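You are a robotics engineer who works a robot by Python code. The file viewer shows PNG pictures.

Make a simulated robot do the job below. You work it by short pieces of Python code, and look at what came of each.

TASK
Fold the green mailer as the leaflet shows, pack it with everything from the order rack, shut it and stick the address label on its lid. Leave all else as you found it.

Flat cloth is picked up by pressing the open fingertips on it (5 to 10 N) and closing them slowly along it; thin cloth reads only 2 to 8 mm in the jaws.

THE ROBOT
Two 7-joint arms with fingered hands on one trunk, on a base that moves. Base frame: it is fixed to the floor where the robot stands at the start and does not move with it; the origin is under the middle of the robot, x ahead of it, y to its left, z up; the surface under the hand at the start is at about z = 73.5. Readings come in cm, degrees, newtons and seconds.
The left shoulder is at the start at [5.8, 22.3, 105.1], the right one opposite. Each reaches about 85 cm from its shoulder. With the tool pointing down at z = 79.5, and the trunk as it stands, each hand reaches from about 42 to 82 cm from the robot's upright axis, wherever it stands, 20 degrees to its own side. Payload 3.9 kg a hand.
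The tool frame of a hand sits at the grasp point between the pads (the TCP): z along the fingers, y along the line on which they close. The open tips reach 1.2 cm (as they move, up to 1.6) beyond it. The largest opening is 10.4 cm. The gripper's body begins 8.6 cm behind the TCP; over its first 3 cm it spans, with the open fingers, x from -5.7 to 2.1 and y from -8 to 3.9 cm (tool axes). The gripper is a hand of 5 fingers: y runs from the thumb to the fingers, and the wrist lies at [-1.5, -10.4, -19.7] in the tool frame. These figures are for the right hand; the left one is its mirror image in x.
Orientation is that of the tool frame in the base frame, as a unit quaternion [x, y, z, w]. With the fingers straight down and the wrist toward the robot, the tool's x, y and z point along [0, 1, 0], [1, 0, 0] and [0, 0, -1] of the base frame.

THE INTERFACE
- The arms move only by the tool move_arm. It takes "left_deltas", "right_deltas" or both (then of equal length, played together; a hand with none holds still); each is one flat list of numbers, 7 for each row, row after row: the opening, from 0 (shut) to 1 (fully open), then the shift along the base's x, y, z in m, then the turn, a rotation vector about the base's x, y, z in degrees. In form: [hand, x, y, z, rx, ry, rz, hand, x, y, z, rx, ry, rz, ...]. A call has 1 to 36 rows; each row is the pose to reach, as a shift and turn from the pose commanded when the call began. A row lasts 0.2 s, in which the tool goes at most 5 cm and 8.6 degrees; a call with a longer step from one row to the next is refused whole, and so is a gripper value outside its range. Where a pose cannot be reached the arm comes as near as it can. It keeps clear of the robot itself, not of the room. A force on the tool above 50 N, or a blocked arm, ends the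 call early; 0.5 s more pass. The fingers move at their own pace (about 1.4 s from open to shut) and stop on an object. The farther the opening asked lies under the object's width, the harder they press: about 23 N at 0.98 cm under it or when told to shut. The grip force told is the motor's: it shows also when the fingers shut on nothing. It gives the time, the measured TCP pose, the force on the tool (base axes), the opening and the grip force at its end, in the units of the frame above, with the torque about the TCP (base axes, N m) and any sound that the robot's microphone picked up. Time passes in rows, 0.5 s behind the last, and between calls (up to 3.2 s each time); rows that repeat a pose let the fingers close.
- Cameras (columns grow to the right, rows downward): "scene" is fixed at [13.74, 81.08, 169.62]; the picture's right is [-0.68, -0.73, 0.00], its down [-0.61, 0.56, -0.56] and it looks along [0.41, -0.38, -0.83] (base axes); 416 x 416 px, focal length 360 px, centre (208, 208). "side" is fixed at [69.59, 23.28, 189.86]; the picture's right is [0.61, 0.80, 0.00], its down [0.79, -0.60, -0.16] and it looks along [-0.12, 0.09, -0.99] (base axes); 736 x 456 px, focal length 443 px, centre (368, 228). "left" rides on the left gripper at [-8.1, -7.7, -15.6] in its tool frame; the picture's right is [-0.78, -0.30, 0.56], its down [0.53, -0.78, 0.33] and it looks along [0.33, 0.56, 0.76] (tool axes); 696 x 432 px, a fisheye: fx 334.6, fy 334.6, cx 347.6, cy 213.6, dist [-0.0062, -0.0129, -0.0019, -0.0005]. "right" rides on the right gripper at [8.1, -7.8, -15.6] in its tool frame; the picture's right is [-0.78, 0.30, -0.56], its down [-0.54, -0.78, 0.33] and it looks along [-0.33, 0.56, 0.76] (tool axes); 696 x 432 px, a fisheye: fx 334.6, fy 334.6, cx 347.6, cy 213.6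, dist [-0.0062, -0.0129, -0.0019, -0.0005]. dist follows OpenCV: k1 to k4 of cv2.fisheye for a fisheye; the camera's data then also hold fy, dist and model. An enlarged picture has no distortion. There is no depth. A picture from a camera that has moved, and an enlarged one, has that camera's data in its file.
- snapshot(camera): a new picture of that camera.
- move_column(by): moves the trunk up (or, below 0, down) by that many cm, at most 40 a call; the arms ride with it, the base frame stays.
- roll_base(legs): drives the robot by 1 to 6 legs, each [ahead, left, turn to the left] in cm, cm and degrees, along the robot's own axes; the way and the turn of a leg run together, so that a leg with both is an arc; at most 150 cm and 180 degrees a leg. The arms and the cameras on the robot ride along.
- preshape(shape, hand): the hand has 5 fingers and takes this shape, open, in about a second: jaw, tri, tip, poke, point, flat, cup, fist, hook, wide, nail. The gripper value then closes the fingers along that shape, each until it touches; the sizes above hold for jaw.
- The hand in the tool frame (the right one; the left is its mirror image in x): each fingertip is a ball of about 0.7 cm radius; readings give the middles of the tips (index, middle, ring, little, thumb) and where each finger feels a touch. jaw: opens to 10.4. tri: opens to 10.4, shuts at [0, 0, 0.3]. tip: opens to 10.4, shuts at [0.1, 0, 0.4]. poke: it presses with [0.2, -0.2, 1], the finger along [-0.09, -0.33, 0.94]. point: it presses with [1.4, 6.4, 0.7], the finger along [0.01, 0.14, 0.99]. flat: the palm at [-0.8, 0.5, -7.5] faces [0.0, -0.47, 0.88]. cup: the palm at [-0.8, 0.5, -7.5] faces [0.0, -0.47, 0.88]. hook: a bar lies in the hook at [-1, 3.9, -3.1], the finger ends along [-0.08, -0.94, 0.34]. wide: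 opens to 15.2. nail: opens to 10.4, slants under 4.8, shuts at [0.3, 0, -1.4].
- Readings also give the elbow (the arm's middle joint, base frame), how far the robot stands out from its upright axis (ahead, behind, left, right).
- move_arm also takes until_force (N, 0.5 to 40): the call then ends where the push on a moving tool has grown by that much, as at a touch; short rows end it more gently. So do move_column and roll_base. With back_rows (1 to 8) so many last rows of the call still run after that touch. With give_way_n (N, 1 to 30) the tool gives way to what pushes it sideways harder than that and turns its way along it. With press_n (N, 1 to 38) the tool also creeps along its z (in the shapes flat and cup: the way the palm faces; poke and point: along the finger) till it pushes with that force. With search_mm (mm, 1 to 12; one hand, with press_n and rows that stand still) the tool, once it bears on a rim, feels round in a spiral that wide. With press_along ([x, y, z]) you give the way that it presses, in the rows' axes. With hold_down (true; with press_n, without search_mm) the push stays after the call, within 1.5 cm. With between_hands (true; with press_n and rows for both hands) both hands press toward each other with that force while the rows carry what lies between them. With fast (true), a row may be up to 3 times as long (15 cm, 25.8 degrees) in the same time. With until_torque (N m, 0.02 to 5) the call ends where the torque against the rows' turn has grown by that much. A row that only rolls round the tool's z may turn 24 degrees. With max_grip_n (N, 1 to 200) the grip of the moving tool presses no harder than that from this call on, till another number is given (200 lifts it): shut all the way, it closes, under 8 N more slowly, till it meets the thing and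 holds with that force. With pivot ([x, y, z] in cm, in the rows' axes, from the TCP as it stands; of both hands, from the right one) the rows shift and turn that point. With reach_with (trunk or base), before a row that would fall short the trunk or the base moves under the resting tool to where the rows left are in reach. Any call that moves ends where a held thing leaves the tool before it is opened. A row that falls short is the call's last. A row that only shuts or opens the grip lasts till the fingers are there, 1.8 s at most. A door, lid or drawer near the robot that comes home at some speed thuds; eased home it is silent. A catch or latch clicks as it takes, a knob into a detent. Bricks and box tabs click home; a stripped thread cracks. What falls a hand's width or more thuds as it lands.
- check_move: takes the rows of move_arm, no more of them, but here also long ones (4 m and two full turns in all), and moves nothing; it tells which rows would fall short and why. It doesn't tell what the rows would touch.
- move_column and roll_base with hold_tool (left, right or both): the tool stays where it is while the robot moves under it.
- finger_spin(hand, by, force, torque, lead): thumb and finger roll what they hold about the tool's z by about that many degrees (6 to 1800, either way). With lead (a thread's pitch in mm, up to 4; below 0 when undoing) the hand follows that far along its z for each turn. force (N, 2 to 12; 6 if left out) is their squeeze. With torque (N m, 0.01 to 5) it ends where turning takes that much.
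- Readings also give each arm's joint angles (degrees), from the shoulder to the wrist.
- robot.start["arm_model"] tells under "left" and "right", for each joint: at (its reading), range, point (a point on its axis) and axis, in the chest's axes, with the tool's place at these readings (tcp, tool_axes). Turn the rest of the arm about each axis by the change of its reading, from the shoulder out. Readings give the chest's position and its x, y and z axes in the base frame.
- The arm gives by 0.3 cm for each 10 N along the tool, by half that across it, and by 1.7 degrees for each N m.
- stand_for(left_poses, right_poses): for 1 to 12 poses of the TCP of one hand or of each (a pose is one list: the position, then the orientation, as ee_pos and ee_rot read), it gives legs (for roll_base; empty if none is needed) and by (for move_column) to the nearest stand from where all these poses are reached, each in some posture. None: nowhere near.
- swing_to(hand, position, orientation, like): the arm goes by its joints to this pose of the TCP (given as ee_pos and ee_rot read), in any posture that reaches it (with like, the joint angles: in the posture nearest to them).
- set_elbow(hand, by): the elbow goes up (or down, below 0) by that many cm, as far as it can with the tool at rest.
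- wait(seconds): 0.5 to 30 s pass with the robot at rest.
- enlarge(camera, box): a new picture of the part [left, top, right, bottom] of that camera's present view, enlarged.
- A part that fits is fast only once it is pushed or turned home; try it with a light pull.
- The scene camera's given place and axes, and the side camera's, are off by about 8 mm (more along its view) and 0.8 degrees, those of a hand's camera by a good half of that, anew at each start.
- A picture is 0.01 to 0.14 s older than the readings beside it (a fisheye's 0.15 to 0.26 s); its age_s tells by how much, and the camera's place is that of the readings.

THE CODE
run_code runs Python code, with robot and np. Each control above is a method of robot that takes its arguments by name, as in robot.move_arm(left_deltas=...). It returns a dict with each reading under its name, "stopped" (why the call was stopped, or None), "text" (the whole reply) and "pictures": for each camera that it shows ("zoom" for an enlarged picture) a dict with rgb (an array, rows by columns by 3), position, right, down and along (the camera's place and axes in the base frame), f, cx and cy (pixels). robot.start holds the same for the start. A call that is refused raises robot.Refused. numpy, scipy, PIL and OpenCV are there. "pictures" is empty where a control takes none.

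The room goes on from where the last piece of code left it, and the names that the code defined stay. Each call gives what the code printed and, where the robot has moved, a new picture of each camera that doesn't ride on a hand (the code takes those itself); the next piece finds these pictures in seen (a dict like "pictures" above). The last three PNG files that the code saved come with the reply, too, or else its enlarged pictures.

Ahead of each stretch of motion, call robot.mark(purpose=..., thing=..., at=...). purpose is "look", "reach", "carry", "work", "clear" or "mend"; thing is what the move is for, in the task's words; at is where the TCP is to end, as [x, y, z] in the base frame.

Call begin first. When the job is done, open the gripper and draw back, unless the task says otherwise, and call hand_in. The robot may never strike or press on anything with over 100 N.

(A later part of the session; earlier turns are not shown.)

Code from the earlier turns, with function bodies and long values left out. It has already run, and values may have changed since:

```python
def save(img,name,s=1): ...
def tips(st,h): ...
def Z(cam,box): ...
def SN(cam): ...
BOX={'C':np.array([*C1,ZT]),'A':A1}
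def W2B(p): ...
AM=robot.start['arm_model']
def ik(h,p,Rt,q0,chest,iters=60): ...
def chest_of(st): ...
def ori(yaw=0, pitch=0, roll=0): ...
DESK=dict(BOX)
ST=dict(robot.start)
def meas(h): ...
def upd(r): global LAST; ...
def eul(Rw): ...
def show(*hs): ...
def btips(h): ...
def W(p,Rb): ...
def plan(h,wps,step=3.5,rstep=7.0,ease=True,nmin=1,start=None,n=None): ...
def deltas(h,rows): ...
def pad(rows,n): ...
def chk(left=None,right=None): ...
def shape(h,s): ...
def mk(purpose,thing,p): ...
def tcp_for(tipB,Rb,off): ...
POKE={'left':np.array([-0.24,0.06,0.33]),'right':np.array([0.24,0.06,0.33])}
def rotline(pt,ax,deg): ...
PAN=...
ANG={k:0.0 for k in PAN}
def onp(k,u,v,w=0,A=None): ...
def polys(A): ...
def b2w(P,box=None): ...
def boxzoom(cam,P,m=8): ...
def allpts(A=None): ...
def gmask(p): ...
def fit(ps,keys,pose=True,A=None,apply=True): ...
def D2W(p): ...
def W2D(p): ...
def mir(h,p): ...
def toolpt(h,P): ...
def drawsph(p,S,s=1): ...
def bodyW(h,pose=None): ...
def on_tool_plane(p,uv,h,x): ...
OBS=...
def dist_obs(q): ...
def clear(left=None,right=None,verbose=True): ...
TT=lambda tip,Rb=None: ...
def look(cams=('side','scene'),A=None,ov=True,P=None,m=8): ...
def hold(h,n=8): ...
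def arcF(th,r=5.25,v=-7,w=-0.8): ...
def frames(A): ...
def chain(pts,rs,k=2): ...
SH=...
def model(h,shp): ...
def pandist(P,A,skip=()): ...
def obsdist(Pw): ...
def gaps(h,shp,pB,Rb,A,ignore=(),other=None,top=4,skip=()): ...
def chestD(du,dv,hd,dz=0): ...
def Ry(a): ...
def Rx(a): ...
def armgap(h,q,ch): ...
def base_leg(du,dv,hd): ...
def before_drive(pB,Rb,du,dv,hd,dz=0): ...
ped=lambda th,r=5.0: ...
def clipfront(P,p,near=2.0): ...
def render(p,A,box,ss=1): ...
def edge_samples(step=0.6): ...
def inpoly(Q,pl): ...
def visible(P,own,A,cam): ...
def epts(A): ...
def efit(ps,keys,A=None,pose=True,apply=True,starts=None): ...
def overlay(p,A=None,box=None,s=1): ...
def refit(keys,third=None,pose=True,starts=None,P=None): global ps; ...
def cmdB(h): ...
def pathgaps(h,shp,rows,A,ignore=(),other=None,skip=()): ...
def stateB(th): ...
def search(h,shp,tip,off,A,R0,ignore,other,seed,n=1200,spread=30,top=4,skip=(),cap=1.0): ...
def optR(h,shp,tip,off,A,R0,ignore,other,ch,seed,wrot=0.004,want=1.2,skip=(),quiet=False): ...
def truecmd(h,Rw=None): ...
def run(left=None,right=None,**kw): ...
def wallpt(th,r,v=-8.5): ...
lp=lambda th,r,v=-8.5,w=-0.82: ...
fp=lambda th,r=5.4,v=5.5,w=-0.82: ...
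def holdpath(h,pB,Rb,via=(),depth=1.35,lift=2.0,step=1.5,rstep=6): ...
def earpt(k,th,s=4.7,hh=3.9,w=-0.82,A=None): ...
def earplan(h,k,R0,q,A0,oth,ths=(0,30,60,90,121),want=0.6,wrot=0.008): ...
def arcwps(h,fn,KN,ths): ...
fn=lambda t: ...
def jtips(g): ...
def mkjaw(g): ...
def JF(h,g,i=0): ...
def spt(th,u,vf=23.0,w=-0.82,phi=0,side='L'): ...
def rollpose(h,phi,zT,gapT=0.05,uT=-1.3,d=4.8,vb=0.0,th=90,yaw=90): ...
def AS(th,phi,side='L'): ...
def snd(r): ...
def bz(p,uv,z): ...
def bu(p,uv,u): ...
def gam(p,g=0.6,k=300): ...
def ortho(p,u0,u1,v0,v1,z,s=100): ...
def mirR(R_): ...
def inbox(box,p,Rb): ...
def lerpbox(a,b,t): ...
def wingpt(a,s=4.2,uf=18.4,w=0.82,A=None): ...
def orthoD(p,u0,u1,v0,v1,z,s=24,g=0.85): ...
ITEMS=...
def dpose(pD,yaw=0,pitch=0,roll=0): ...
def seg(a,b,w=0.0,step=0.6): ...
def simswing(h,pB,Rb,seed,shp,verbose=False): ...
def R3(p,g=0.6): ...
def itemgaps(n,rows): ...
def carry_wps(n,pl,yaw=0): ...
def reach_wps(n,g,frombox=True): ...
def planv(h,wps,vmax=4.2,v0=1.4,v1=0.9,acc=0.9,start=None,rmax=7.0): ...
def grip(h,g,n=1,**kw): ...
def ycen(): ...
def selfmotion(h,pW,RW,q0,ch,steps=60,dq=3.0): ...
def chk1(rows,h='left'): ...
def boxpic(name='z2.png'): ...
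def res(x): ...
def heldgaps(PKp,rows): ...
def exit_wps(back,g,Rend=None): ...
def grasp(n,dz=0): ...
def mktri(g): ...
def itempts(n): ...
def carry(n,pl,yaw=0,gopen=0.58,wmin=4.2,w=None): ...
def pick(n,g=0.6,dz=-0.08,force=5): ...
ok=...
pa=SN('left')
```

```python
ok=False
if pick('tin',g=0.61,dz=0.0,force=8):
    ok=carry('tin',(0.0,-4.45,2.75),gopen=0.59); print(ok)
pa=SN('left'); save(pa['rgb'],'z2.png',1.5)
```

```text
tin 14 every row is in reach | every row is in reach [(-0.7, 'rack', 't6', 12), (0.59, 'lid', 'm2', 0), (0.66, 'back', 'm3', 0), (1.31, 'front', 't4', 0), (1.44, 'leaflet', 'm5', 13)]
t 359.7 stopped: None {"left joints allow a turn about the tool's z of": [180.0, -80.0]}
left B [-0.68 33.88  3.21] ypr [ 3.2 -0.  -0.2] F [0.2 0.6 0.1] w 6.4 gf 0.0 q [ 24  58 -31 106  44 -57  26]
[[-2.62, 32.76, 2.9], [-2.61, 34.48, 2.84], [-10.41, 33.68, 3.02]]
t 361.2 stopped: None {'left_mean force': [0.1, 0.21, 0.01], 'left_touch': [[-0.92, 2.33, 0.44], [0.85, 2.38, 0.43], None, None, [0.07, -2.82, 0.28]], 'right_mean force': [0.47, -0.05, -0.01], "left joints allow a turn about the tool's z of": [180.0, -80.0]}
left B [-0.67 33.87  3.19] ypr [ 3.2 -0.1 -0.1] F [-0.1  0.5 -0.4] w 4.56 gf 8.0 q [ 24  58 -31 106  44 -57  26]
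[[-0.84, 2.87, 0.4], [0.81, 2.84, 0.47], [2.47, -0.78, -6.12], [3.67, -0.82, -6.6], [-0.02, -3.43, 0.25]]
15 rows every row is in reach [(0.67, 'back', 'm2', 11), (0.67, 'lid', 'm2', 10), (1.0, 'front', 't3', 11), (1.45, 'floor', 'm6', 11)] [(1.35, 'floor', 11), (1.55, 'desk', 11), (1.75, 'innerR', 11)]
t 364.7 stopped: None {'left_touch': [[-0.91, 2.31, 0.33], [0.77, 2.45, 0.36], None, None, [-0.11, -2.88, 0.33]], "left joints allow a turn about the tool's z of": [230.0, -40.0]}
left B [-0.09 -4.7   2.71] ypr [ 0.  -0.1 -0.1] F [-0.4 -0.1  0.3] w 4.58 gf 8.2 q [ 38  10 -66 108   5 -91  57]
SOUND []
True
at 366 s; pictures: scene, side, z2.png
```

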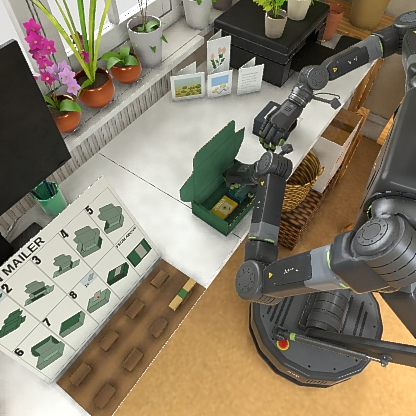

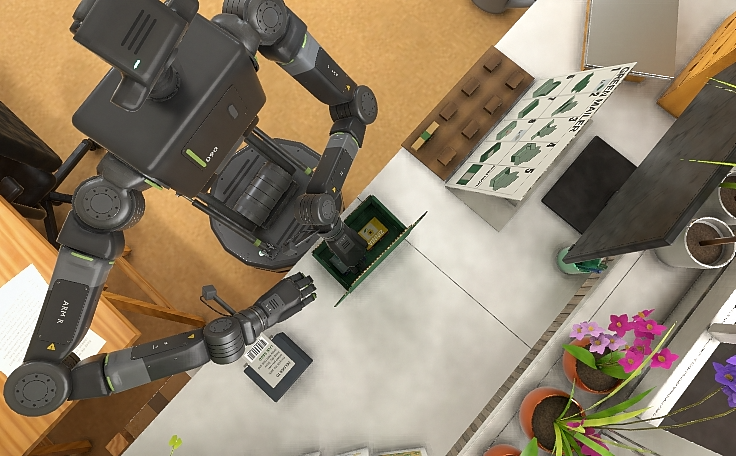

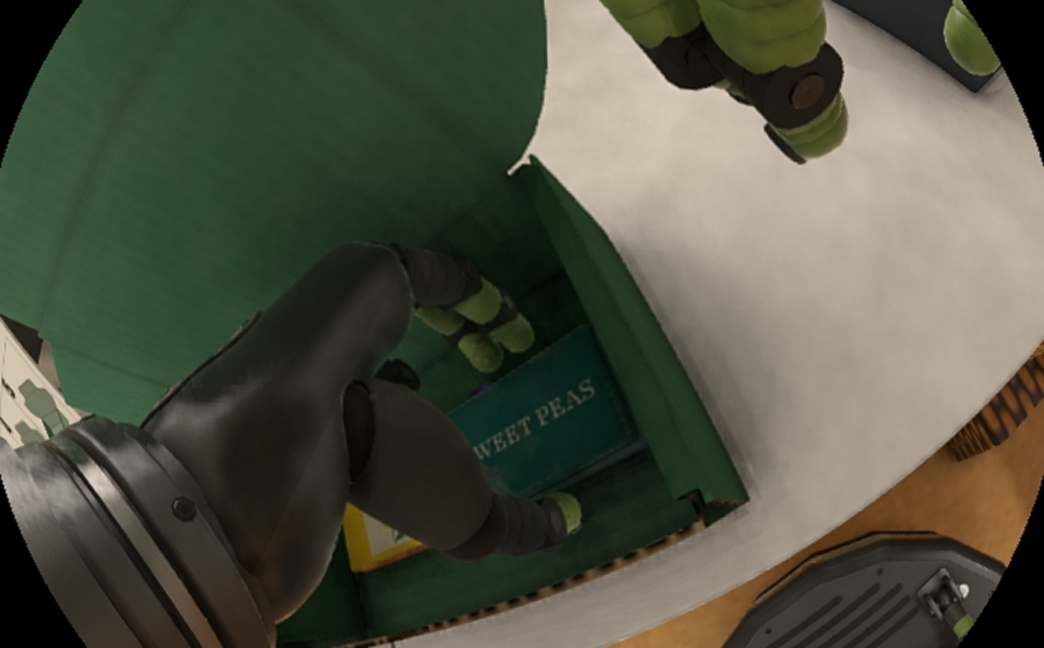

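```python
ok=False
if pick('bundle',g=0.34,dz=0.05,force=7):
    ok=carry('bundle',(0.15,4.0,3.85),yaw=-45,gopen=0.31,wmin=1.2); print(ok)
pa=SN('left'); save(pa['rgb'],'z2.png',1.5)
```

```text
bundle 16 every row is in reach | every row is in reach [(-0.7, 'rack', 'i6', 14), (1.25, 'lid', 'm2', 0), (1.41, 'back', 'm2', 0), (2.09, 'front', 't3', 0)]
t 370.6 stopped: None {"left joints allow a turn about the tool's z of": [200.0, -80.0]}
left B [-8.59 33.51  3.06] ypr [ 3.4  0.1 -0.2] F [-0.1 -0.6  0.2] w 3.6 gf 0.1 q [  7  74 -28 120  40 -47  40]
[[-11.78, 32.99, 2.63], [-11.84, 34.67, 2.67], [-16.95, 33.83, 2.76]]
t 372.4 stopped: None {'left_mean force': [0.92, 0.21, 0.78], 'left_touch': [[-0.88, 0.72, 0.37], [0.72, 1.04, 0.79], None, None, [-0.03, -0.99, 0.29]], 'right_mean force': [-0.1, 0.2, 0.31], "left joints allow a turn about the tool's z of": [200.0, -80.0]}
left B [-8.54 33.47  3.11] ypr [ 3.4  0.1 -0.2] F [2.2 0.1 0.5] w 1.5 gf 6.8 q [  7  74 -28 120  40 -47  40]
[[-0.92, 1.33, 0.4], [0.89, 1.38, 0.39], [2.5, -0.83, -5.94], [3.65, -0.82, -6.62], [0.0, -1.55, 0.32]]
14 rows every row is in reach [(0.71, 'lid', 'l0', 10), (1.27, 'back', 'l2', 10), (2.07, 'innerL', 'm6', 5), (2.07, 'spineL', 'm6', 5)] [(1.34, 'innerL', 7), (1.34, 'spineL', 7), (1.84, 'sideL', 6)]
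t 376.3 stopped: None {'left_touch': [[-0.9, 0.66, 0.34], [0.88, 0.76, 0.36], None, None, [-0.08, -0.97, 0.27]], "left joints allow a turn about the tool's z of": [180.0, -100.0]}
left B [0.19 3.99 3.7 ] ypr [-44.8  -0.2   0.2] F [-0.8  0.  -0.4] w 1.48 gf 7.0 q [ 40  30 -54 110  47 -68   2]
SOUND []
True
at 378 s; pictures: scene, side, z2.png
```

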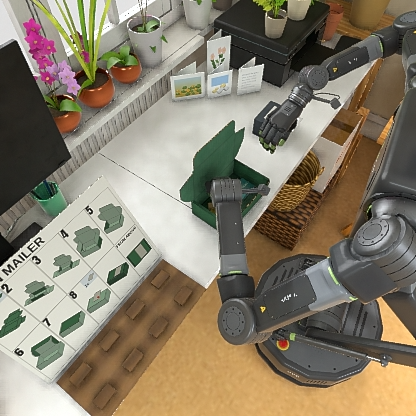

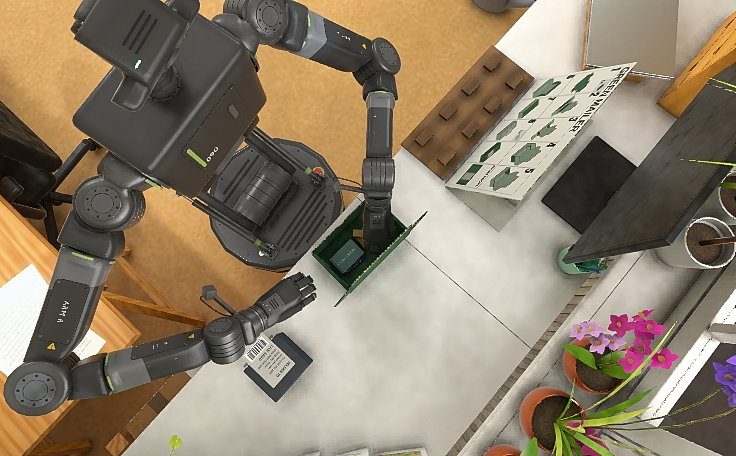

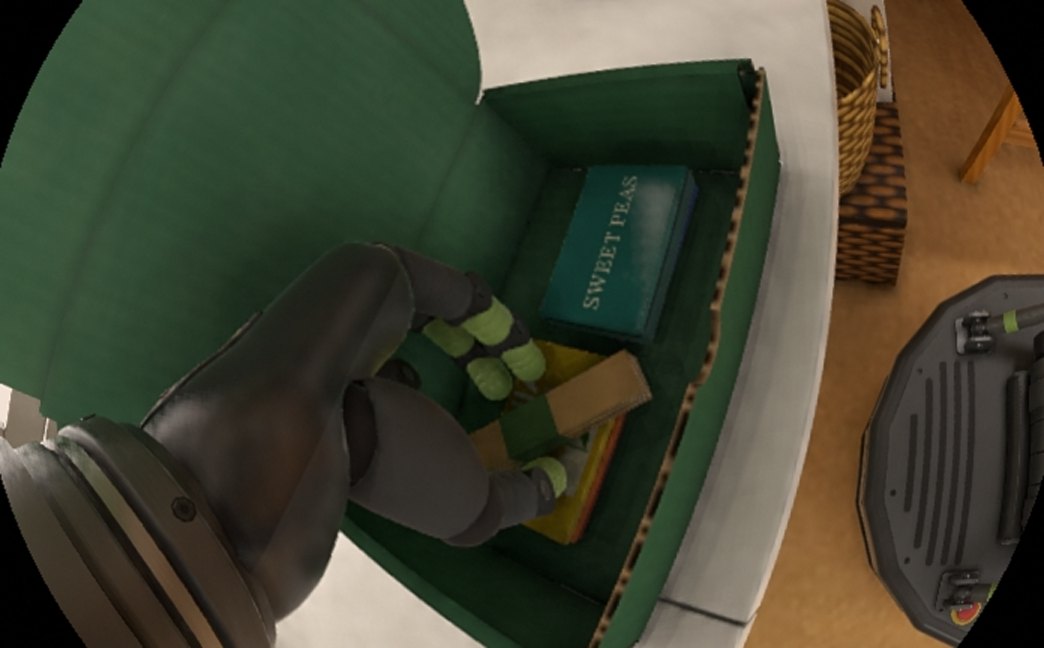

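```python
print(POKE)
for k in ('back','lid','tuck','wingL','wingR','front'): print(k,PAN[k])
for k,v in SH['poke'].items(): print(k,[(np.round(c,1).tolist(),round(float(r),2)) for c,r in v])
pz=Z('scene',[5,310,125,400]); save(gam(pz),'z1.png',2)
pz=Z('side',[470,70,570,170]); save(gam(pz),'z2.png',1.5)
```

```text
{'left': array([-0.24,  0.06,  0.33]), 'right': array([0.24, 0.06, 0.33])}
back ('floor', (6.68, 0, 0.1), (0, -1, 0), [(6.68, -10.6), (13.25, -10.6), (13.25, 10.6), (6.68, 10.6)])
lid ('back', (13.25, 0, 0.1), (0, -1, 0), [(13.25, -9.8), (26.28, -9.8), (26.28, 9.8), (13.25, 9.8)])
tuck ('lid', (26.28, 0, 0.1), (0, -1, 0), [(26.28, -9.2), (30.2, -9.2), (31.6, -8.6), (32.16, -7.2), (32.16, 7.2), (31.6, 8.6), (30.2, 9.2), (26.28, 9.2)])
wingL ('lid', (0, 9.7, 0.1), (1, 0, 0), [(13.5, 9.7), (13.6, 10.7), (14.2, 11.7), (15.1, 12.7), (16.9, 14.1), (19, 15.35), (23.6, 15.35), (25.5, 9.7)])
wingR ('lid', (0, -9.7, 0.1), (-1, 0, 0), [(13.5, -9.7), (13.6, -10.7), (14.2, -11.7), (15.1, -12.7), (16.9, -14.1), (19, -15.35), (23.6, -15.35), (25.5, -9.7)])
front ('floor', (-6.68, 0, 0.1), (0, 1, 0), [(-6.68, -10.6), (-13.17, -10.6), (-13.17, -1.1), (-12.1, 0), (-13.17, 1.1), (-13.17, 10.6), (-6.68, 10.6)])
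m [([-0.3, 2.7, -7.5], 1.05), ([-0.2, 2.8, -5.2], 0.95), ([-0.1, 2.8, -3.0], 0.85), ([-0.2, 1.4, -3.1], 0.81), ([-0.2, 0.0, -3.2], 0.78), ([-0.6, -0.2, -4.0], 0.74), ([-0.9, -0.5, -4.7], 0.7)]
r [([-2.4, 2.4, -7.8], 1.05), ([-2.3, 2.4, -5.6], 0.95), ([-2.2, 2.5, -3.4], 0.85), ([-2.2, 1.2, -3.6], 0.81), ([-2.2, -0.1, -3.7], 0.78), ([-2.4, -0.4, -4.6], 0.74), ([-2.5, -0.6, -5.5], 0.7)]
l [([-4.4, 2.0, -8.2], 1.05), ([-4.2, 2.0, -6.0], 0.95), ([-4.1, 2.1, -3.9], 0.85), ([-4.0, 0.9, -4.1], 0.81), ([-3.8, -0.3, -4.3], 0.78), ([-3.7, -0.6, -5.2], 0.74), ([-3.6, -0.8, -6.1], 0.7)]
i [([1.8, 2.5, -7.8], 1.05), ([1.5, 2.2, -5.6], 0.95), ([1.2, 2.0, -3.3], 0.85), ([0.9, 1.4, -2.2], 0.81), ([0.6, 0.9, -1.2], 0.78), ([0.4, 0.5, -0.4], 0.74), ([0.2, 0.1, 0.3], 0.7)]
t [([0.5, -3.7, -9.7], 1.45), ([0.6, -4.1, -7.4], 1.3), ([0.6, -4.4, -5.2], 1.15), ([1.0, -3.4, -4.2], 1.0), ([1.3, -2.3, -3.3], 0.85), ([1.0, -1.3, -3.7], 0.77), ([0.7, -0.3, -4.1], 0.7)]
at 378 s; pictures: z1.png, z2.png
```

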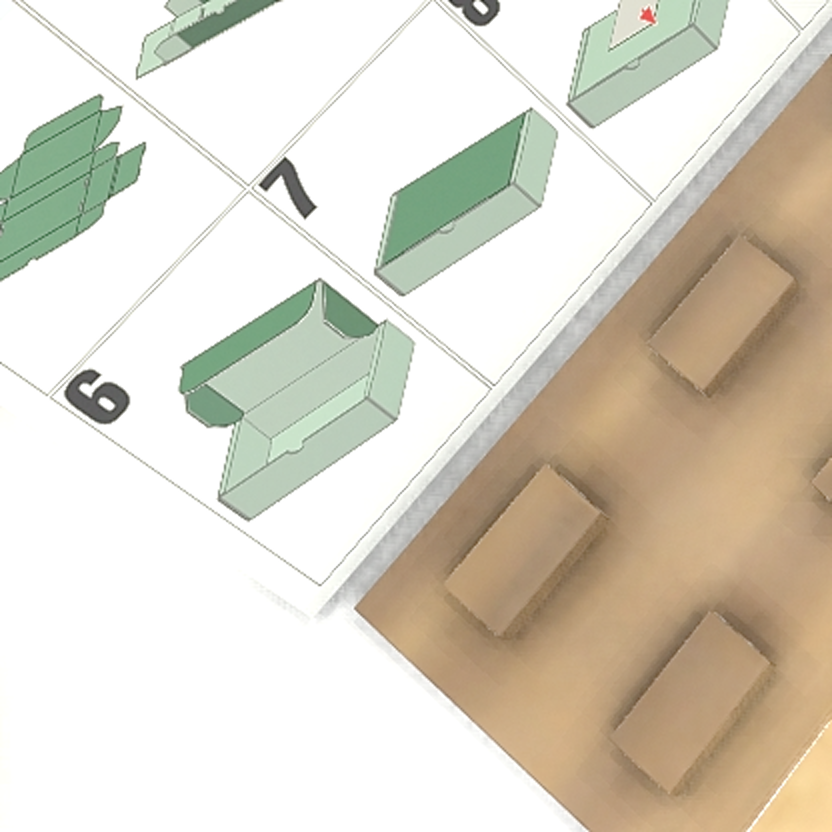

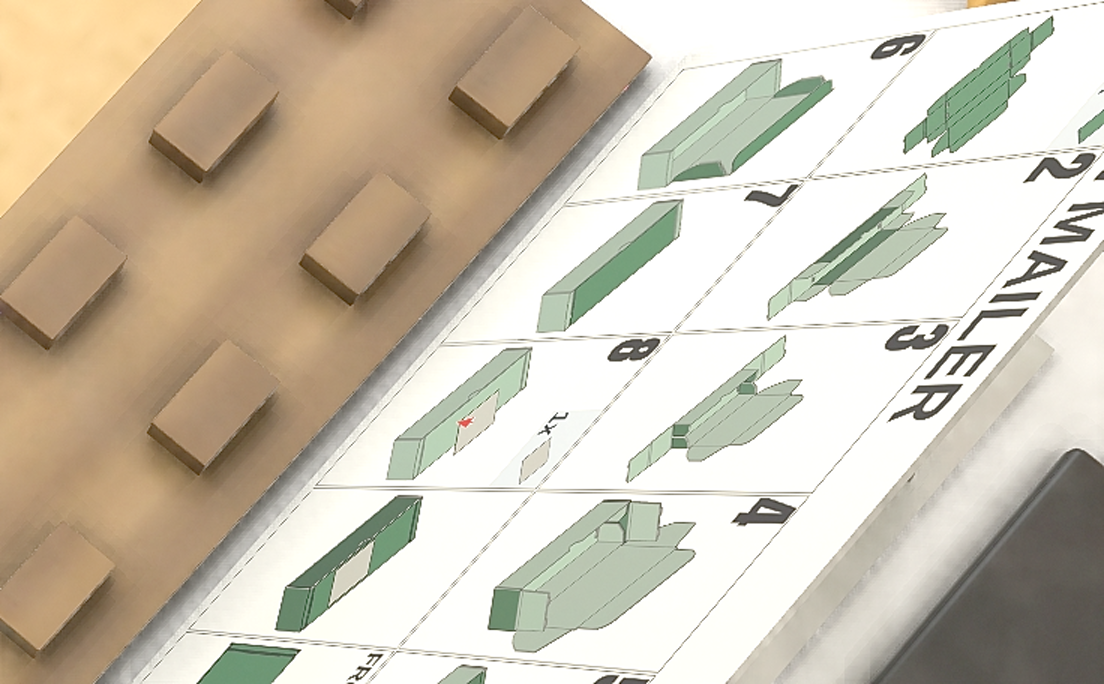

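```python
refit(['front','back','lid'])
print(W2D(BOX['C']).round(2),BOX['A']-DESK['A'],{k:round(float(ANG[k]),1) for k in ('front','back','lid','tuck','wingL','wingR')})
pa=SN('left')
for uv in [(588,165),(690,166),(645,335),(541,316)]: print(bz(pa,np.array(uv)/1.5,3.0).round(2))
print(OBS); ch=chest_of(ST)
for h in ('left','right'): print(h,'shoulder',W2B(ch[1]@np.array(AM[h]['point'][1])+ch[0]).round(1))
print('chest',W2B(ch[0]).round(1))
```

```text
efit 0.113 box in desk frame [-7.47 -0.17  0.  ] -3.8 {'front': 83, 'back': 92, 'lid': -3}
[-7.47 -0.17  0.  ] -3.7517694196040257 {'front': 83.4, 'back': 92.0, 'lid': -2.6, 'tuck': 0.0, 'wingL': -1.1, 'wingR': -4.3}
[ 1.63 -7.96  3.  ]
[-3.18 -7.8   3.  ]
[-3.6  -0.79  3.  ]
[ 1.18 -0.67  3.  ]
{'desk': ([-17.5, -75, -3], [43, 90, 0]), 'disp': ([-11.3, -43, 0], [3.0, -30, 8.6]), 'rack': ([-17.5, 28.3, 0], [-2.8, 68, 3.5]), 'monitor': ([27, 25, 15], [36, 80, 60]), 'cards': ([26, -60, 0], [42, -27, 14])}
left shoulder [-42.7  13.9  40. ]
right shoulder [-33.4 -29.7  39.9]
chest [-41.8  -8.6  40.2]
at 378 s; pictures: z1.png, z2.png
```

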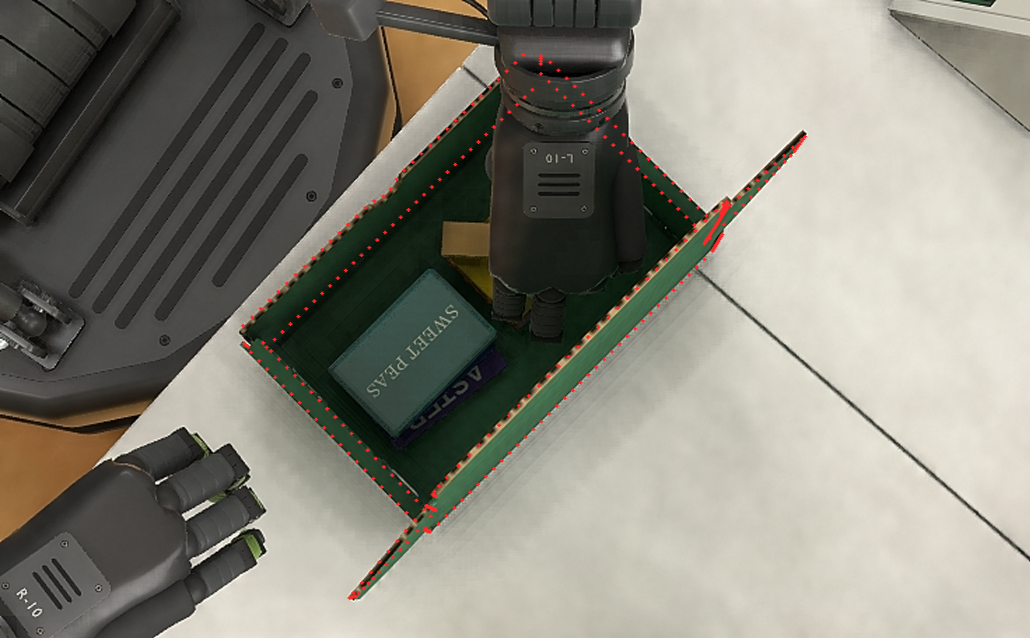

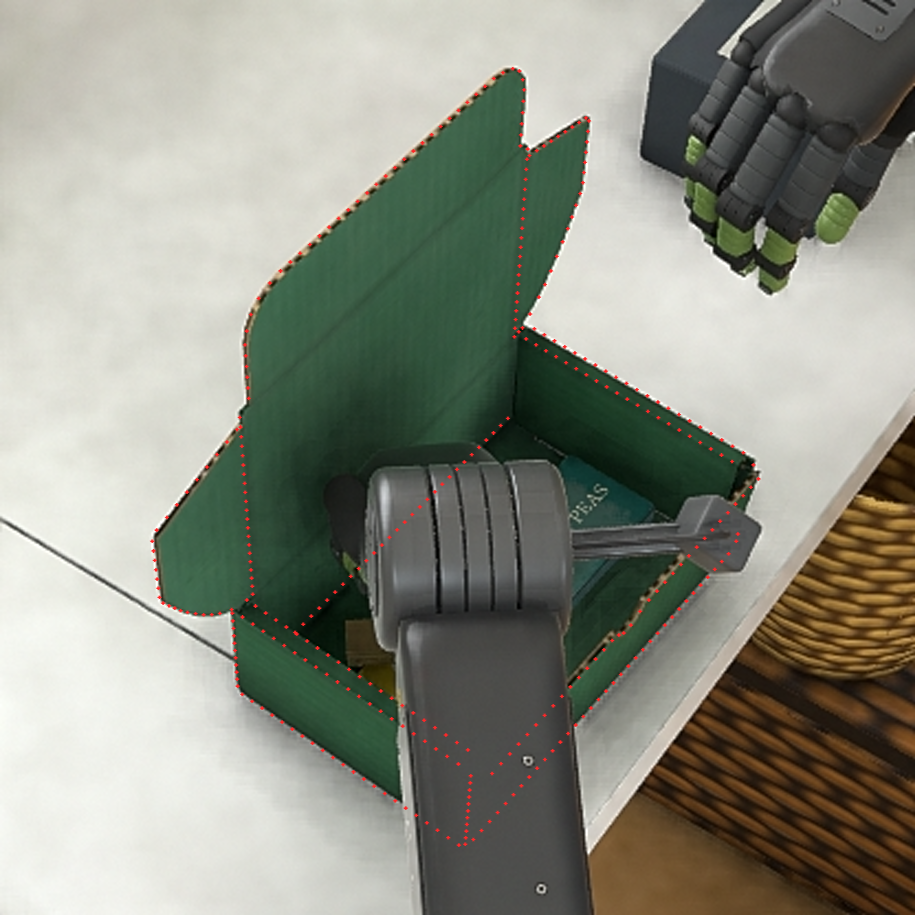

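```python
def wpt(side,a,s=4.3,uf=19.0,lean=None,w=-0.8,A0=None):
    A0=A0 or ANG; k='wing'+side
    th=(min(max(a,0)/33,1)*np.cos(np.radians(a))*(15 if a<90 else 10)) if lean is None else lean
    A=dict(A0); A[k]=a; A['lid']=A0['lid']+th
    return onp(k,uf,(9.7+s)*(1 if side=='L' else -1),w,A),A
ch=chest_of(ST); HT=np.array([-0.7,-2.4,3.7])
qL=np.array(ST['left_joint angles']); qR=np.array(ST['right_joint angles'])
for h,yaws,seed in (('left',(-20,-35,-50),qL),('right',(20,35,50,65),qR)):
    for yaw in yaws:
        for pitch in (30,38):
            Rb=ori(yaw,pitch,0); pB=tcp_for(HT,Rb,POKE[h]); q,ep,er,pts=ik(h,*W(pB,Rb),seed,ch,150)
            print(h,yaw,pitch,gaps(h,'poke',pB,Rb,ANG,top=3,skip=('floor',)),q.round().astype(int).tolist(),round(ep,1))
Rh=ori(-35,35); hl=('left','poke',tcp_for(HT,Rh,POKE['left']),Rh)
for a,R0 in ((-4,ori(92,48)),(30,ori(88,48)),(60,ori(82,48)),(90,ori(76,48)),(121,ori(70,48))):
    tip,A=wpt('R',a); print(a,tip.round(1)); Rb,pB,q=optR('right','poke',tip,POKE['right'],A,R0,('i6','i5','i4'),hl,ch,qR,want=0.9)
```

```text
left -20 30 [(-0.85, 'front', 't2'), (3.0, 'desk', 'i6'), (5.06, 'lid', 'l2')] [10, 21, -48, 119, -10, -45, 31] 0.0
left -20 38 [(-1.21, 'front', 't2'), (3.0, 'desk', 'i6'), (5.36, 'innerL', 'b4')] [2, 19, -42, 117, -16, -31, 29] 0.0
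left -35 30 [(-0.2, 'front', 't2'), (3.0, 'desk', 'i6'), (4.02, 'lid', 'l2')] [17, 28, -48, 116, 17, -35, 13] 0.0
left -35 38 [(-0.65, 'front', 't1'), (3.0, 'desk', 'i6'), (3.28, 'innerL', 'b2')] [11, 28, -45, 114, 16, -23, 9] 0.0
left -50 30 [(0.89, 'front', 't2'), (2.89, 'innerL', 'b2'), (2.89, 'spineL', 'b2')] [27, 34, -54, 110, 51, -29, -14] 0.0
left -50 38 [(0.13, 'front', 't1'), (1.12, 'innerL', 'b2'), (1.12, 'spineL', 'b2')] [29, 38, -60, 108, 61, -13, -22] 0.0
right 20 30 [(-0.91, 'front', 't2'), (2.36, 'innerR', 'l4'), (2.36, 'spineR', 'l4')] [-25, -21, -8, 123, -162, 34, 136] 4.1
right 20 38 [(-1.21, 'front', 't2'), (2.11, 'innerR', 'l5'), (2.11, 'spineR', 'l5')] [-27, -21, -10, 120, -162, 21, 130] 4.1
right 35 30 [(-0.2, 'front', 't2'), (2.22, 'innerR', 'l5'), (2.22, 'spineR', 'l5')] [-17, -21, -8, 123, -162, 45, 138] 0.4
right 35 38 [(-0.65, 'front', 't1'), (1.68, 'innerR', 'l6'), (1.68, 'spineR', 'l6')] [-18, -10, -14, 121, -162, 30, 147] 0.0
right 50 30 [(0.89, 'front', 't2'), (1.43, 'innerR', 't1'), (1.43, 'spineR', 't1')] [-3, 15, -24, 121, -158, 42, 168] 0.0
right 50 38 [(0.11, 'innerR', 'b9'), (0.11, 'spineR', 'b9'), (0.13, 'front', 't1')] [-8, 13, -21, 119, -148, 31, 155] 0.0
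right 65 30 [(0.61, 'innerR', 't1'), (0.61, 'spineR', 't1'), (1.05, 'sideR', 't1')] [14, 35, -40, 116, -136, 32, 169] 0.0
right 65 38 [(-0.53, 'innerR', 't1'), (-0.53, 'spineR', 't1'), (-0.07, 'sideR', 'b9')] [67, 48, -113, 114, -61, -28, 123] 0.0
-4 [  7.6 -13.9  12.4]
  ypr [102.  48.  30.] rot 32.0 [(0.8, 'wingR', 'i3'), (3.73, 'disp', 'b0'), (4.42, 'lid', 'i3')] [65, 47, -84, 65, -10, 73, 98] 0.0 (3.7, 'disp')
30 [  3.9 -13.8  12. ]
  ypr [95. 48. 11.] rot 13.0 [(0.82, 'wingR', 'i3'), (3.64, 'lid', 'm2'), (3.68, 'disp', 'b0')] [56, 59, -78, 89, -10, 53, 78] 0.0 (3.7, 'disp')
60 [  2.5 -12.5  12. ]
  ypr [88. 48. 10.] rot 12.0 [(0.82, 'wingR', 'i3'), (2.93, 'lid', 'm2'), (3.48, 'disp', 'b0')] [49, 62, -74, 98, -7, 42, 74] 0.0 (3.5, 'disp')
90 [  2.2 -10.5  12.5]
  ypr [74. 50.  5.] rot 6.0 [(0.82, 'wingR', 'm2'), (2.42, 'lid', 'r2'), (3.51, 'disp', 'b0')] [28, 62, -54, 111, -7, 21, 65] 0.0 (3.5, 'disp')
121 [ 3.  -8.2 12.8]
  ypr [69. 51. -1.] rot 4.0 [(0.9, 'wingR', 'm2'), (1.23, 'lid', 'l2'), (2.84, 'tuck', 'l2')] [17, 53, -39, 114, -37, 15, 83] 0.0 (3.6, 'disp')
at 378 s; pictures: none, as the robot has not moved
```

```python
HT=np.array([0.1,-2.4,3.7])
for h,s in (('left',-1),('right',1)):
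    for yaw in (35,45,55):
        for pitch in (18,25):
            Rb=ori(s*yaw,pitch,0); pB=tcp_for(HT-[0,0,0.6],Rb,POKE[h]); q,ep,er,pts=ik(h,*W(pB,Rb),qL if h=='left' else np.array([17, 53, -39, 114, -37, -15, 83.]),ch,150)
            A=dict(ANG,wingR=87) if h=='right' else dict(ANG,wingR=121)
            print(h,yaw,pitch,gaps(h,'poke',pB,Rb,A,top=3,skip=('floor',),ignore=('i6','i5')),q.round().astype(int).tolist(),round(ep,1))
KNR=[(-4,ori(100,45,20)),(30,ori(94,44,11)),(60,ori(87,44,9)),(90,ori(77,45,5)),(125,ori(68,47,0))]
Rh=ori(-45,24); hl=('left','poke',tcp_for(HT,Rh,POKE['left']),Rh)
for a in (-4,10,30,45,60,75,90,105,121):
    (pB,Rb),=arcwps('right',lambda t:wpt('R',t)[0],KNR,[a]); print(a,gaps('right','poke',pB,Rb,wpt('R',a)[1],('i6','i5'),hl,4))
```

```text
left 35 18 [(1.26, 'front', 't2'), (2.41, 'lid', 'l2'), (2.57, 'back', 'l2')] [26, 26, -52, 114, 22, -52, 15] 0.0
left 35 25 [(0.79, 'front', 't2'), (2.88, 'lid', 'l2'), (3.03, 'back', 'l2')] [21, 27, -50, 115, 19, -42, 13] 0.0
left 45 18 [(1.84, 'front', 't2'), (1.9, 'lid', 'l2'), (2.09, 'back', 'l2')] [30, 28, -53, 111, 38, -47, 1] 0.0
left 45 25 [(1.46, 'front', 't2'), (2.3, 'lid', 'l2'), (2.48, 'back', 'l2')] [26, 30, -52, 111, 39, -37, -2] 0.0
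left 55 18 [(1.5, 'lid', 'l2'), (1.72, 'back', 'l2'), (2.59, 'front', 't2')] [35, 30, -55, 107, 55, -46, -15] 0.0
left 55 25 [(1.82, 'lid', 'l2'), (2.03, 'back', 'l2'), (2.26, 'front', 't2')] [32, 32, -55, 106, 60, -36, -21] 0.0
right 35 18 [(1.08, 'wingR', 'b7'), (1.23, 'front', 't2'), (2.41, 'lid', 'l2')] [39, 36, -74, 122, -4, -65, 63] 0.0
right 35 25 [(0.74, 'wingR', 'b7'), (0.79, 'front', 't2'), (2.3, 'innerR', 'l5')] [31, 36, -71, 122, -16, -60, 65] 0.0
right 45 18 [(0.03, 'wingR', 'b4'), (1.84, 'front', 't2'), (1.9, 'lid', 'l2')] [45, 40, -78, 121, 3, -54, 59] 0.0
right 45 25 [(0.5, 'wingR', 'b7'), (1.46, 'front', 't2'), (2.03, 'innerR', 'b9')] [37, 42, -75, 121, -9, -48, 62] 0.0
right 55 18 [(-1.04, 'wingR', 'b4'), (1.5, 'lid', 'l2'), (1.72, 'back', 'l2')] [53, 44, -85, 119, 11, -42, 54] 0.0
right 55 25 [(-0.68, 'wingR', 'b4'), (1.4, 'innerR', 't1'), (1.4, 'spineR', 't1')] [46, 46, -81, 119, -2, -35, 59] 0.0
-4 [(0.19, 'wingR', 'i4'), (3.9, 'lid', 'i4'), (4.88, 'disp', 'b0'), (5.6, 'tuck', 'm2')]
10 [(0.29, 'wingR', 'i4'), (3.86, 'lid', 'i4'), (5.01, 'disp', 'b0'), (5.4, 'tuck', 'm2')]
30 [(0.44, 'wingR', 'i4'), (3.36, 'lid', 'm2'), (5.04, 'tuck', 'm2'), (5.1, 'disp', 'b0')]
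45 [(0.41, 'wingR', 'i4'), (2.95, 'lid', 'm2'), (4.66, 'tuck', 'm2'), (5.04, 'disp', 'b0')]
60 [(0.36, 'wingR', 'i4'), (2.69, 'lid', 'm2'), (4.33, 'tuck', 'm2'), (5.16, 'disp', 'b0')]
75 [(0.32, 'wingR', 'i4'), (2.24, 'lid', 'r2'), (4.13, 'tuck', 'r2'), (5.31, 'disp', 'b0')]
90 [(0.35, 'wingR', 'i4'), (1.92, 'lid', 'r2'), (3.63, 'tuck', 'r2'), (5.45, 'disp', 'b0')]
105 [(0.4, 'wingR', 'm2'), (1.57, 'lid', 'l2'), (3.24, 'tuck', 'r2'), (5.44, 'disp', 'b0')]
121 [(0.54, 'wingR', 'm2'), (0.9, 'lid', 'l2'), (2.57, 'tuck', 'l2'), (5.41, 'disp', 'b0')]
at 378 s; pictures: none, as the robot has not moved
```

```python
mk('reach','right lid wing of the mailer',tcp_for(wpt('R',-4)[0],KNR[0][1],POKE['right']))
shape('right','poke')
c,Rc=cmdB('left'); Rh=ori(-45,24); pH=tcp_for(HT,Rh,POKE['left'])
wl=[(c+[-0.1,0,2.2],Rc),(np.array([-1.4,0.5,8.3]),ori(-45,12)),(pH+[-1.3,0.3,5.0],Rh)]
rl=planv('left',wl)
R0=KNR[0][1]; t0=wpt('R',-4)[0]
wr=[(tcp_for([3.5,-19.0,13.2],ori(92,34,8),POKE['right']),ori(92,34,8)),(tcp_for([8.5,-17.3,12.9],R0,POKE['right']),R0),(tcp_for(t0+[0.8,0,0.1],R0,POKE['right']),R0)]
rr=planv('right',wr,vmax=3.0)
print(len(rl),len(rr),pathgaps('left',mktri(0.31),rl,ANG),pathgaps('right','poke',rr,ANG),gaps('left','poke',*wl[-1],ANG)); t=chk(rl,rr); clear(rl,rr)
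assert 'every row' in t
mk('reach','hold the mailer down; right lid wing',pH)
r=run(rl,rr); show()
shape('left','poke')
rl=planv('left',[(pH+[0,0,1.5],Rh),(pH+[0,0,-1.2],Rh)],vmax=2.2,v0=1.2,v1=0.4,acc=0.4); print(len(rl))
r=run(rl); show('left'); print(btips('left')[0].round(2),btips('right')[0].round(2))
refit(['front','back','lid','wingR'])
```

```text
right poke [[0.15, 0.07, 0.27], [-0.94, -0.23, -4.11], [-2.55, -0.55, -5.15], [-3.89, -0.9, -5.59], [1.27, -0.02, -3.53]] 0.0
8 9 [(1.1, 'lid', 'l0', 0), (2.28, 'back', 'l2', 0), (2.79, 'innerL', 't4', 0), (2.79, 'spineL', 't4', 0), (3.04, 'wingL', 'b7', 0)] [(0.77, 'wingR', 'i6', 8), (3.75, 'lid', 'i6', 8), (5.21, 'disp', 'b0', 8), (5.94, 'sideR', 'i6', 8), (5.94, 'tuck', 'm2', 8)] [(3.61, 'lid', 'l2'), (4.32, 'front', 't3'), (5.05, 'tuck', 'l0'), (7.12, 'back', 'i6')]
check: every row is in reach
left fingertips at the last pose, as now bent (base frame): [[57.3, 25.8, 83.1], [58.3, 27.2, 83.1], [55.3, 31.7, 87.3], [55.7, 32.7, 87.8], [54.4, 29.2, 81.2]]
right fingertips at the last pose, as now bent (base frame): [[67.1, 17.3, 86.0], [70.1, 14.5, 88.3], [72.0, 14.0, 88.2], [73.4, 14.0, 87.9], [67.9, 14.4, 88.9]]
left end q [ 30.  32. -50. 120.  38. -47.   5.] elbow D [-38.  35.  15.] ikerr 0.0
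right end q [ 63.  49. -79.  69. -16.  69.  93.] elbow D [-20. -48.  28.] ikerr 0.0
near: {} arms (20.8, 8, 5, 5)
t 382.4 stopped: None {"left joints allow a turn about the tool's z of": [280.0, -80.0], "right joints allow a turn about the tool's z of": [80.0, -60.0]}
left B [-0.99 -1.84  8.92] ypr [-45.1  23.7  -0.2] F [ 1.   1.1 -0.5] w 3.26 gf 0.1 q [ 29  32 -49 121  38 -48   4]
right B [  8.74 -14.18  12.52] ypr [100.   45.1  20.3] F [0.2 0.2 0.6] w 0.0 gf 0.0 q [ 63  49 -78  70 -16  69  94]
left poke [[-0.23, 0.45, 0.52], [0.87, -0.38, -4.52], [2.47, -0.69, -5.2], [3.77, -0.85, -5.61], [-1.1, 0.0, -3.76]] 0.0
6
t 385.7 stopped: None {'left_touch': [[-0.58, 0.44, 1.06], None, None, None, None], "left joints allow a turn about the tool's z of": [270.0, -60.0]}
left B [ 0.23 -1.97  3.5 ] ypr [-45.1  24.7  -0.2] F [-1.1  1.9 10.8] w 0.0 gf 0.0 q [ 27  30 -52 111  38 -38  -2]
[ 0.37 -2.37  3.22] [  8.43 -14.1   12.48]
efit 0.113 box in desk frame [-6.89 -0.37  0.  ] -2.8 {'front': 86, 'back': 95, 'lid': -7, 'wingR': -5}
at 386 s; pictures: scene, side, z1.png, z2.png
```

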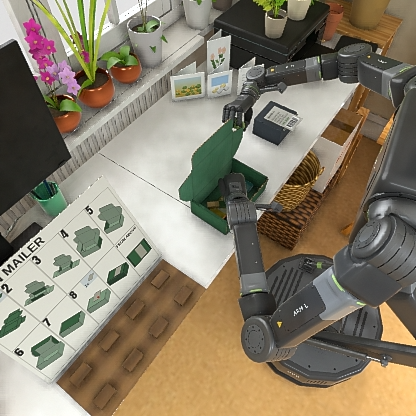

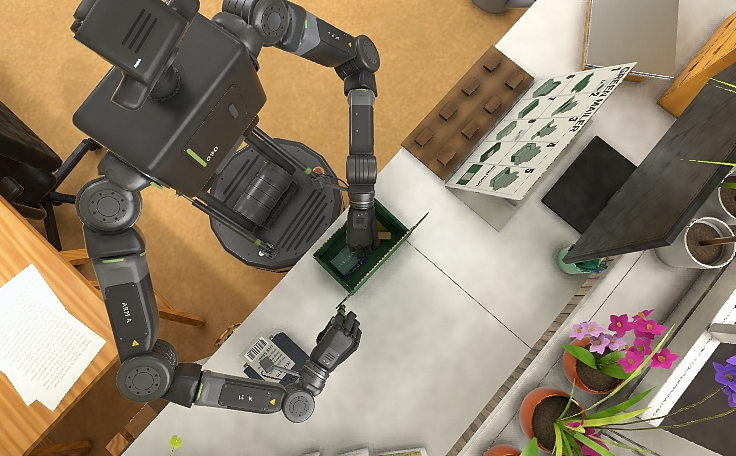

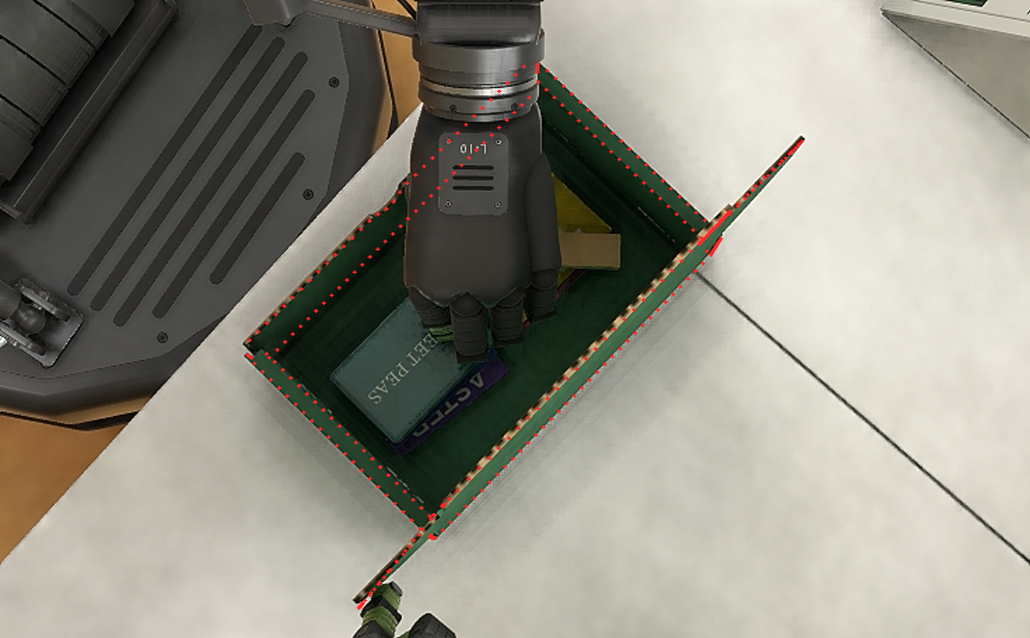

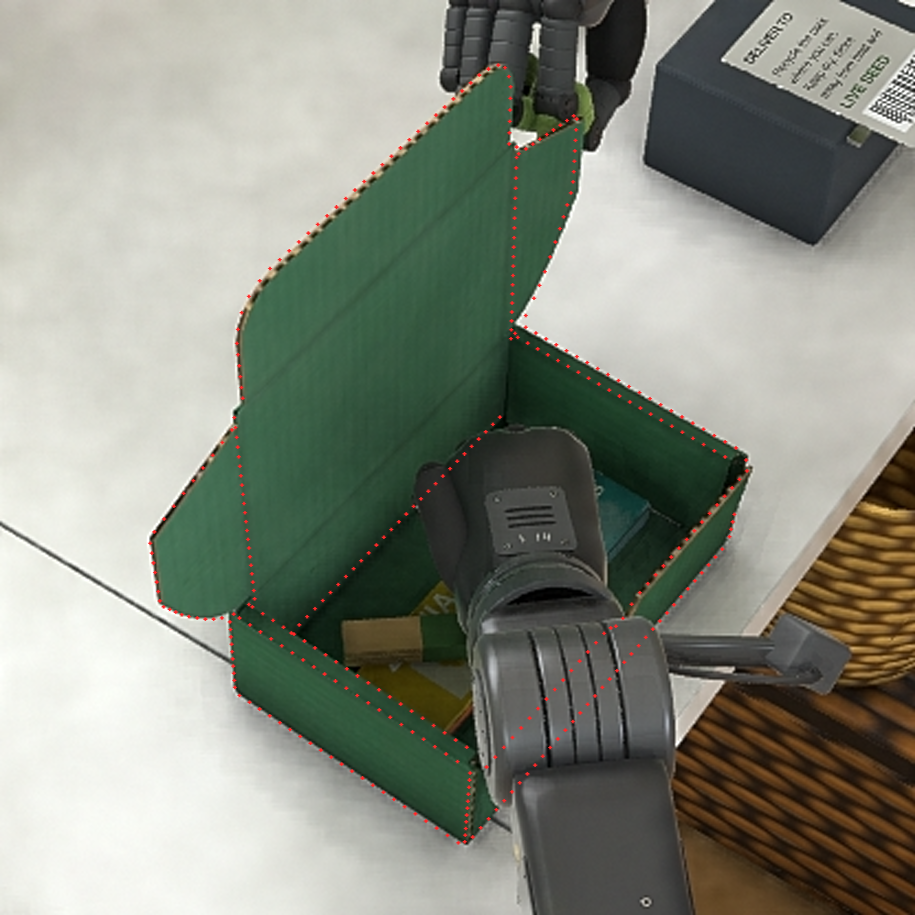

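```python
ANG.update(front=84.5,back=92.5,lid=-4); refit(['lid','wingR','wingL'])
c,Rc=cmdB('left')
mk('work','hold the mailer down',c+[0,0,-0.6])
r=run(plan('left',[(c+[0,0,-0.6],Rc)],n=2)); show('left')
hl=('left','poke',W2B(meas('left')[0]),Rc)
ths=[-4,8,20,33,46,60,75,90,105,121]
w=arcwps('right',lambda t:wpt('R',t)[0],KNR,ths); rr=planv('right',w,vmax=0.9,v0=0.6,v1=0.35,acc=0.2,rmax=5)
print(len(rr),chk1(rr,'right'),btips('right')[0].round(2),wpt('R',-4)[0].round(2))
A0=dict(ANG)
if 15<ST['left_wrist_force'][2]<28:
    mk('work','fold the right lid wing in',w[-1][0])
    k=int(len(rr)*0.55)
    r=run(right=rr[:k]); show(); print(btips('right')[0].round(2))
    refit(['lid','wingR'],starts=[{'wingR':a,'lid':l} for a in (45,65,85) for l in (0,10)])
```

```text
efit 0.098 box in desk frame [-6.91 -0.35  0.  ] -2.6 {'lid': -4, 'wingR': 0, 'wingL': -2}
t 386.6 stopped: None {'left_touch': [[-0.43, 0.4, 0.96], None, None, None, None], "left joints allow a turn about the tool's z of": [270.0, -60.0]}
left B [-0.33 -1.98  3.42] ypr [-46.3  25.3  -0. ] F [-0.5  0.4 18.5] w 0.0 gf 0.0 q [ 26  30 -52 111  38 -37  -2]
14 every row is in reach [  7.54 -14.13  12.49] [  7.61 -13.93  12.39]
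t 388.8 stopped: None {'left_touch': [[-0.33, 0.35, 0.92], None, None, None, None], 'right_touch': [[0.47, 0.39, 1.16], None, None, None, None], "right joints allow a turn about the tool's z of": [250.0, -360.0]}
left B [-0.29 -2.06  3.38] ypr [-46.3  25.4  -0.1] F [ 3.1 -0.9 17.1] w 0.0 gf 0.1 q [ 26  30 -52 111  38 -37  -2]
right B [  2.96 -13.27  12.1 ] ypr [88.8 43.9  9.6] F [ 0.9 -1.5  0.8] w 0.0 gf 0.1 q [ 53  62 -74  96 -15  44  82]
[  2.73 -12.9   11.92]
efit 0.106 box in desk frame [-6.92 -0.36  0.  ] -2.7 {'lid': 5, 'wingR': 52}
at 389 s; pictures: scene, side, z1.png, z2.png
```

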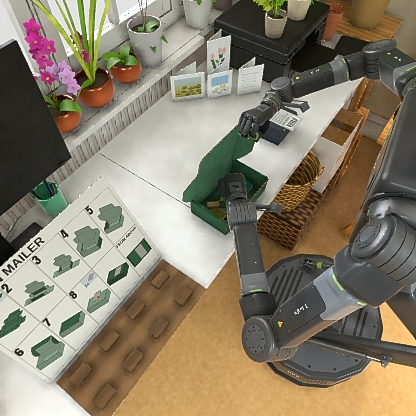

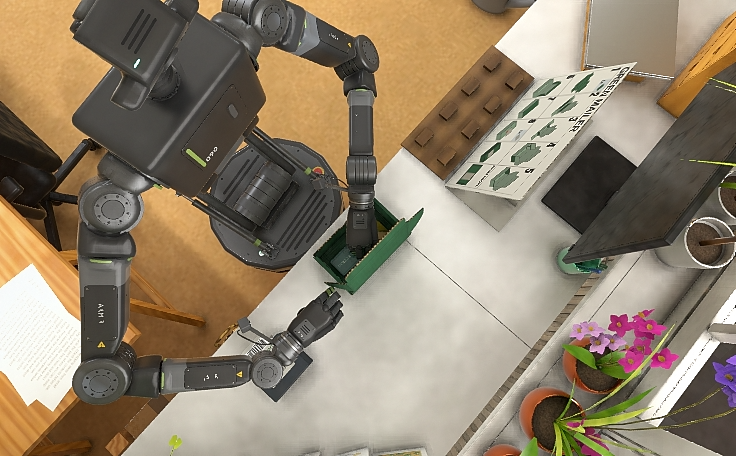

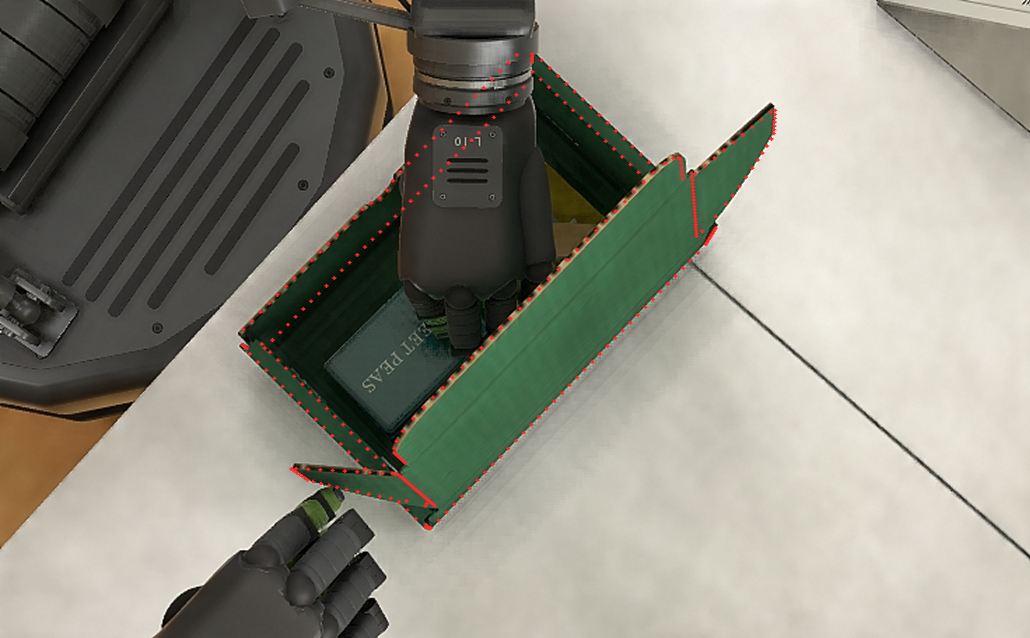

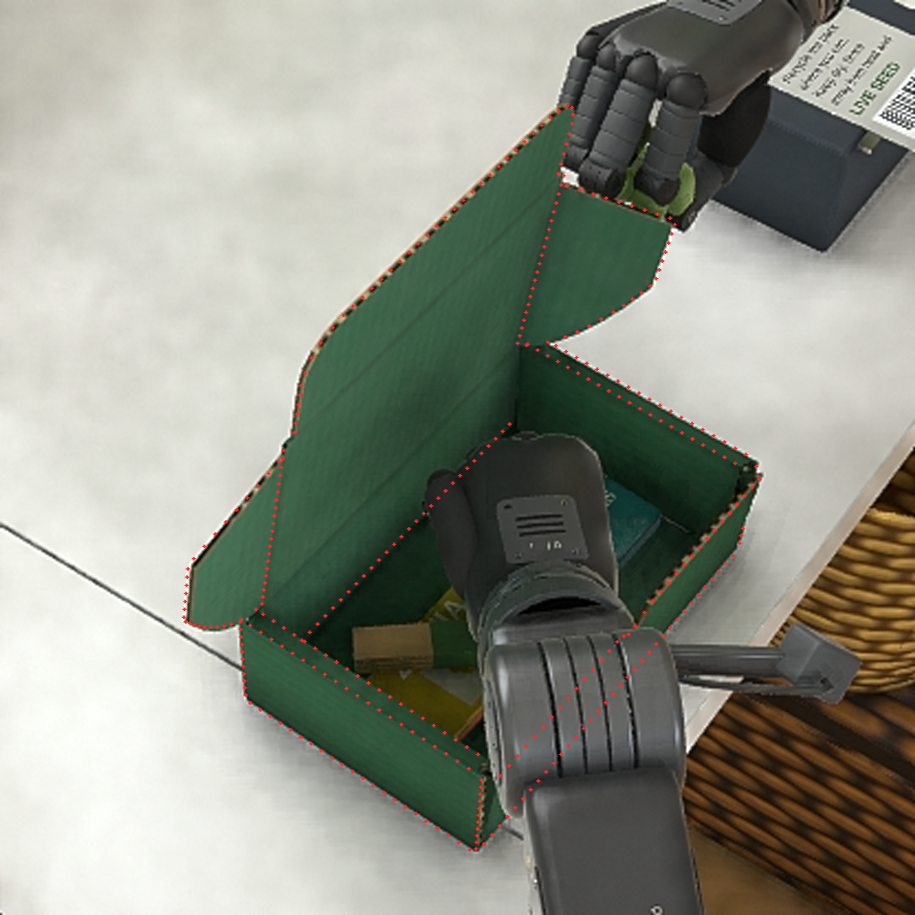

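```python
w=arcwps('right',lambda t:wpt('R',t,A0=A0)[0],KNR,[62,75,90,105,122]); rr=planv('right',w,vmax=0.9,v0=0.6,v1=0.35,acc=0.2,rmax=5)
print(len(rr),chk1(rr,'right'))
r=run(right=rr); show(); print(btips('right')[0].round(2))
refit(['lid','wingR'],starts=[{'wingR':a,'lid':l} for a in (105,120,130) for l in (-10,-3)])
```

```text
8 every row is in reach
t 394.7 stopped: None {'left_touch': [[-0.35, 0.55, 1.01], None, None, None, None], 'right_touch': [[0.48, 0.44, 1.05], None, None, None, None], "right joints allow a turn about the tool's z of": [170.0, -250.0]}
left B [-0.3  -2.    3.41] ypr [-46.2  25.4   0.1] F [ 1.5 -1.  14.9] w 0.0 gf 0.0 q [ 26  30 -52 111  38 -37  -2]
right B [ 2.96 -8.61 13.21] ypr [68.8 46.8  0.4] F [-1.4 -2.  -0.4] w 0.0 gf 0.1 q [ 36  61 -60 115  -8   9  64]
[ 2.96 -8.1  13.08]
efit 0.105 box in desk frame [-6.89 -0.33  0.  ] -2.4 {'lid': -7, 'wingR': 118}
at 395 s; pictures: scene, side, z1.png, z2.png
```

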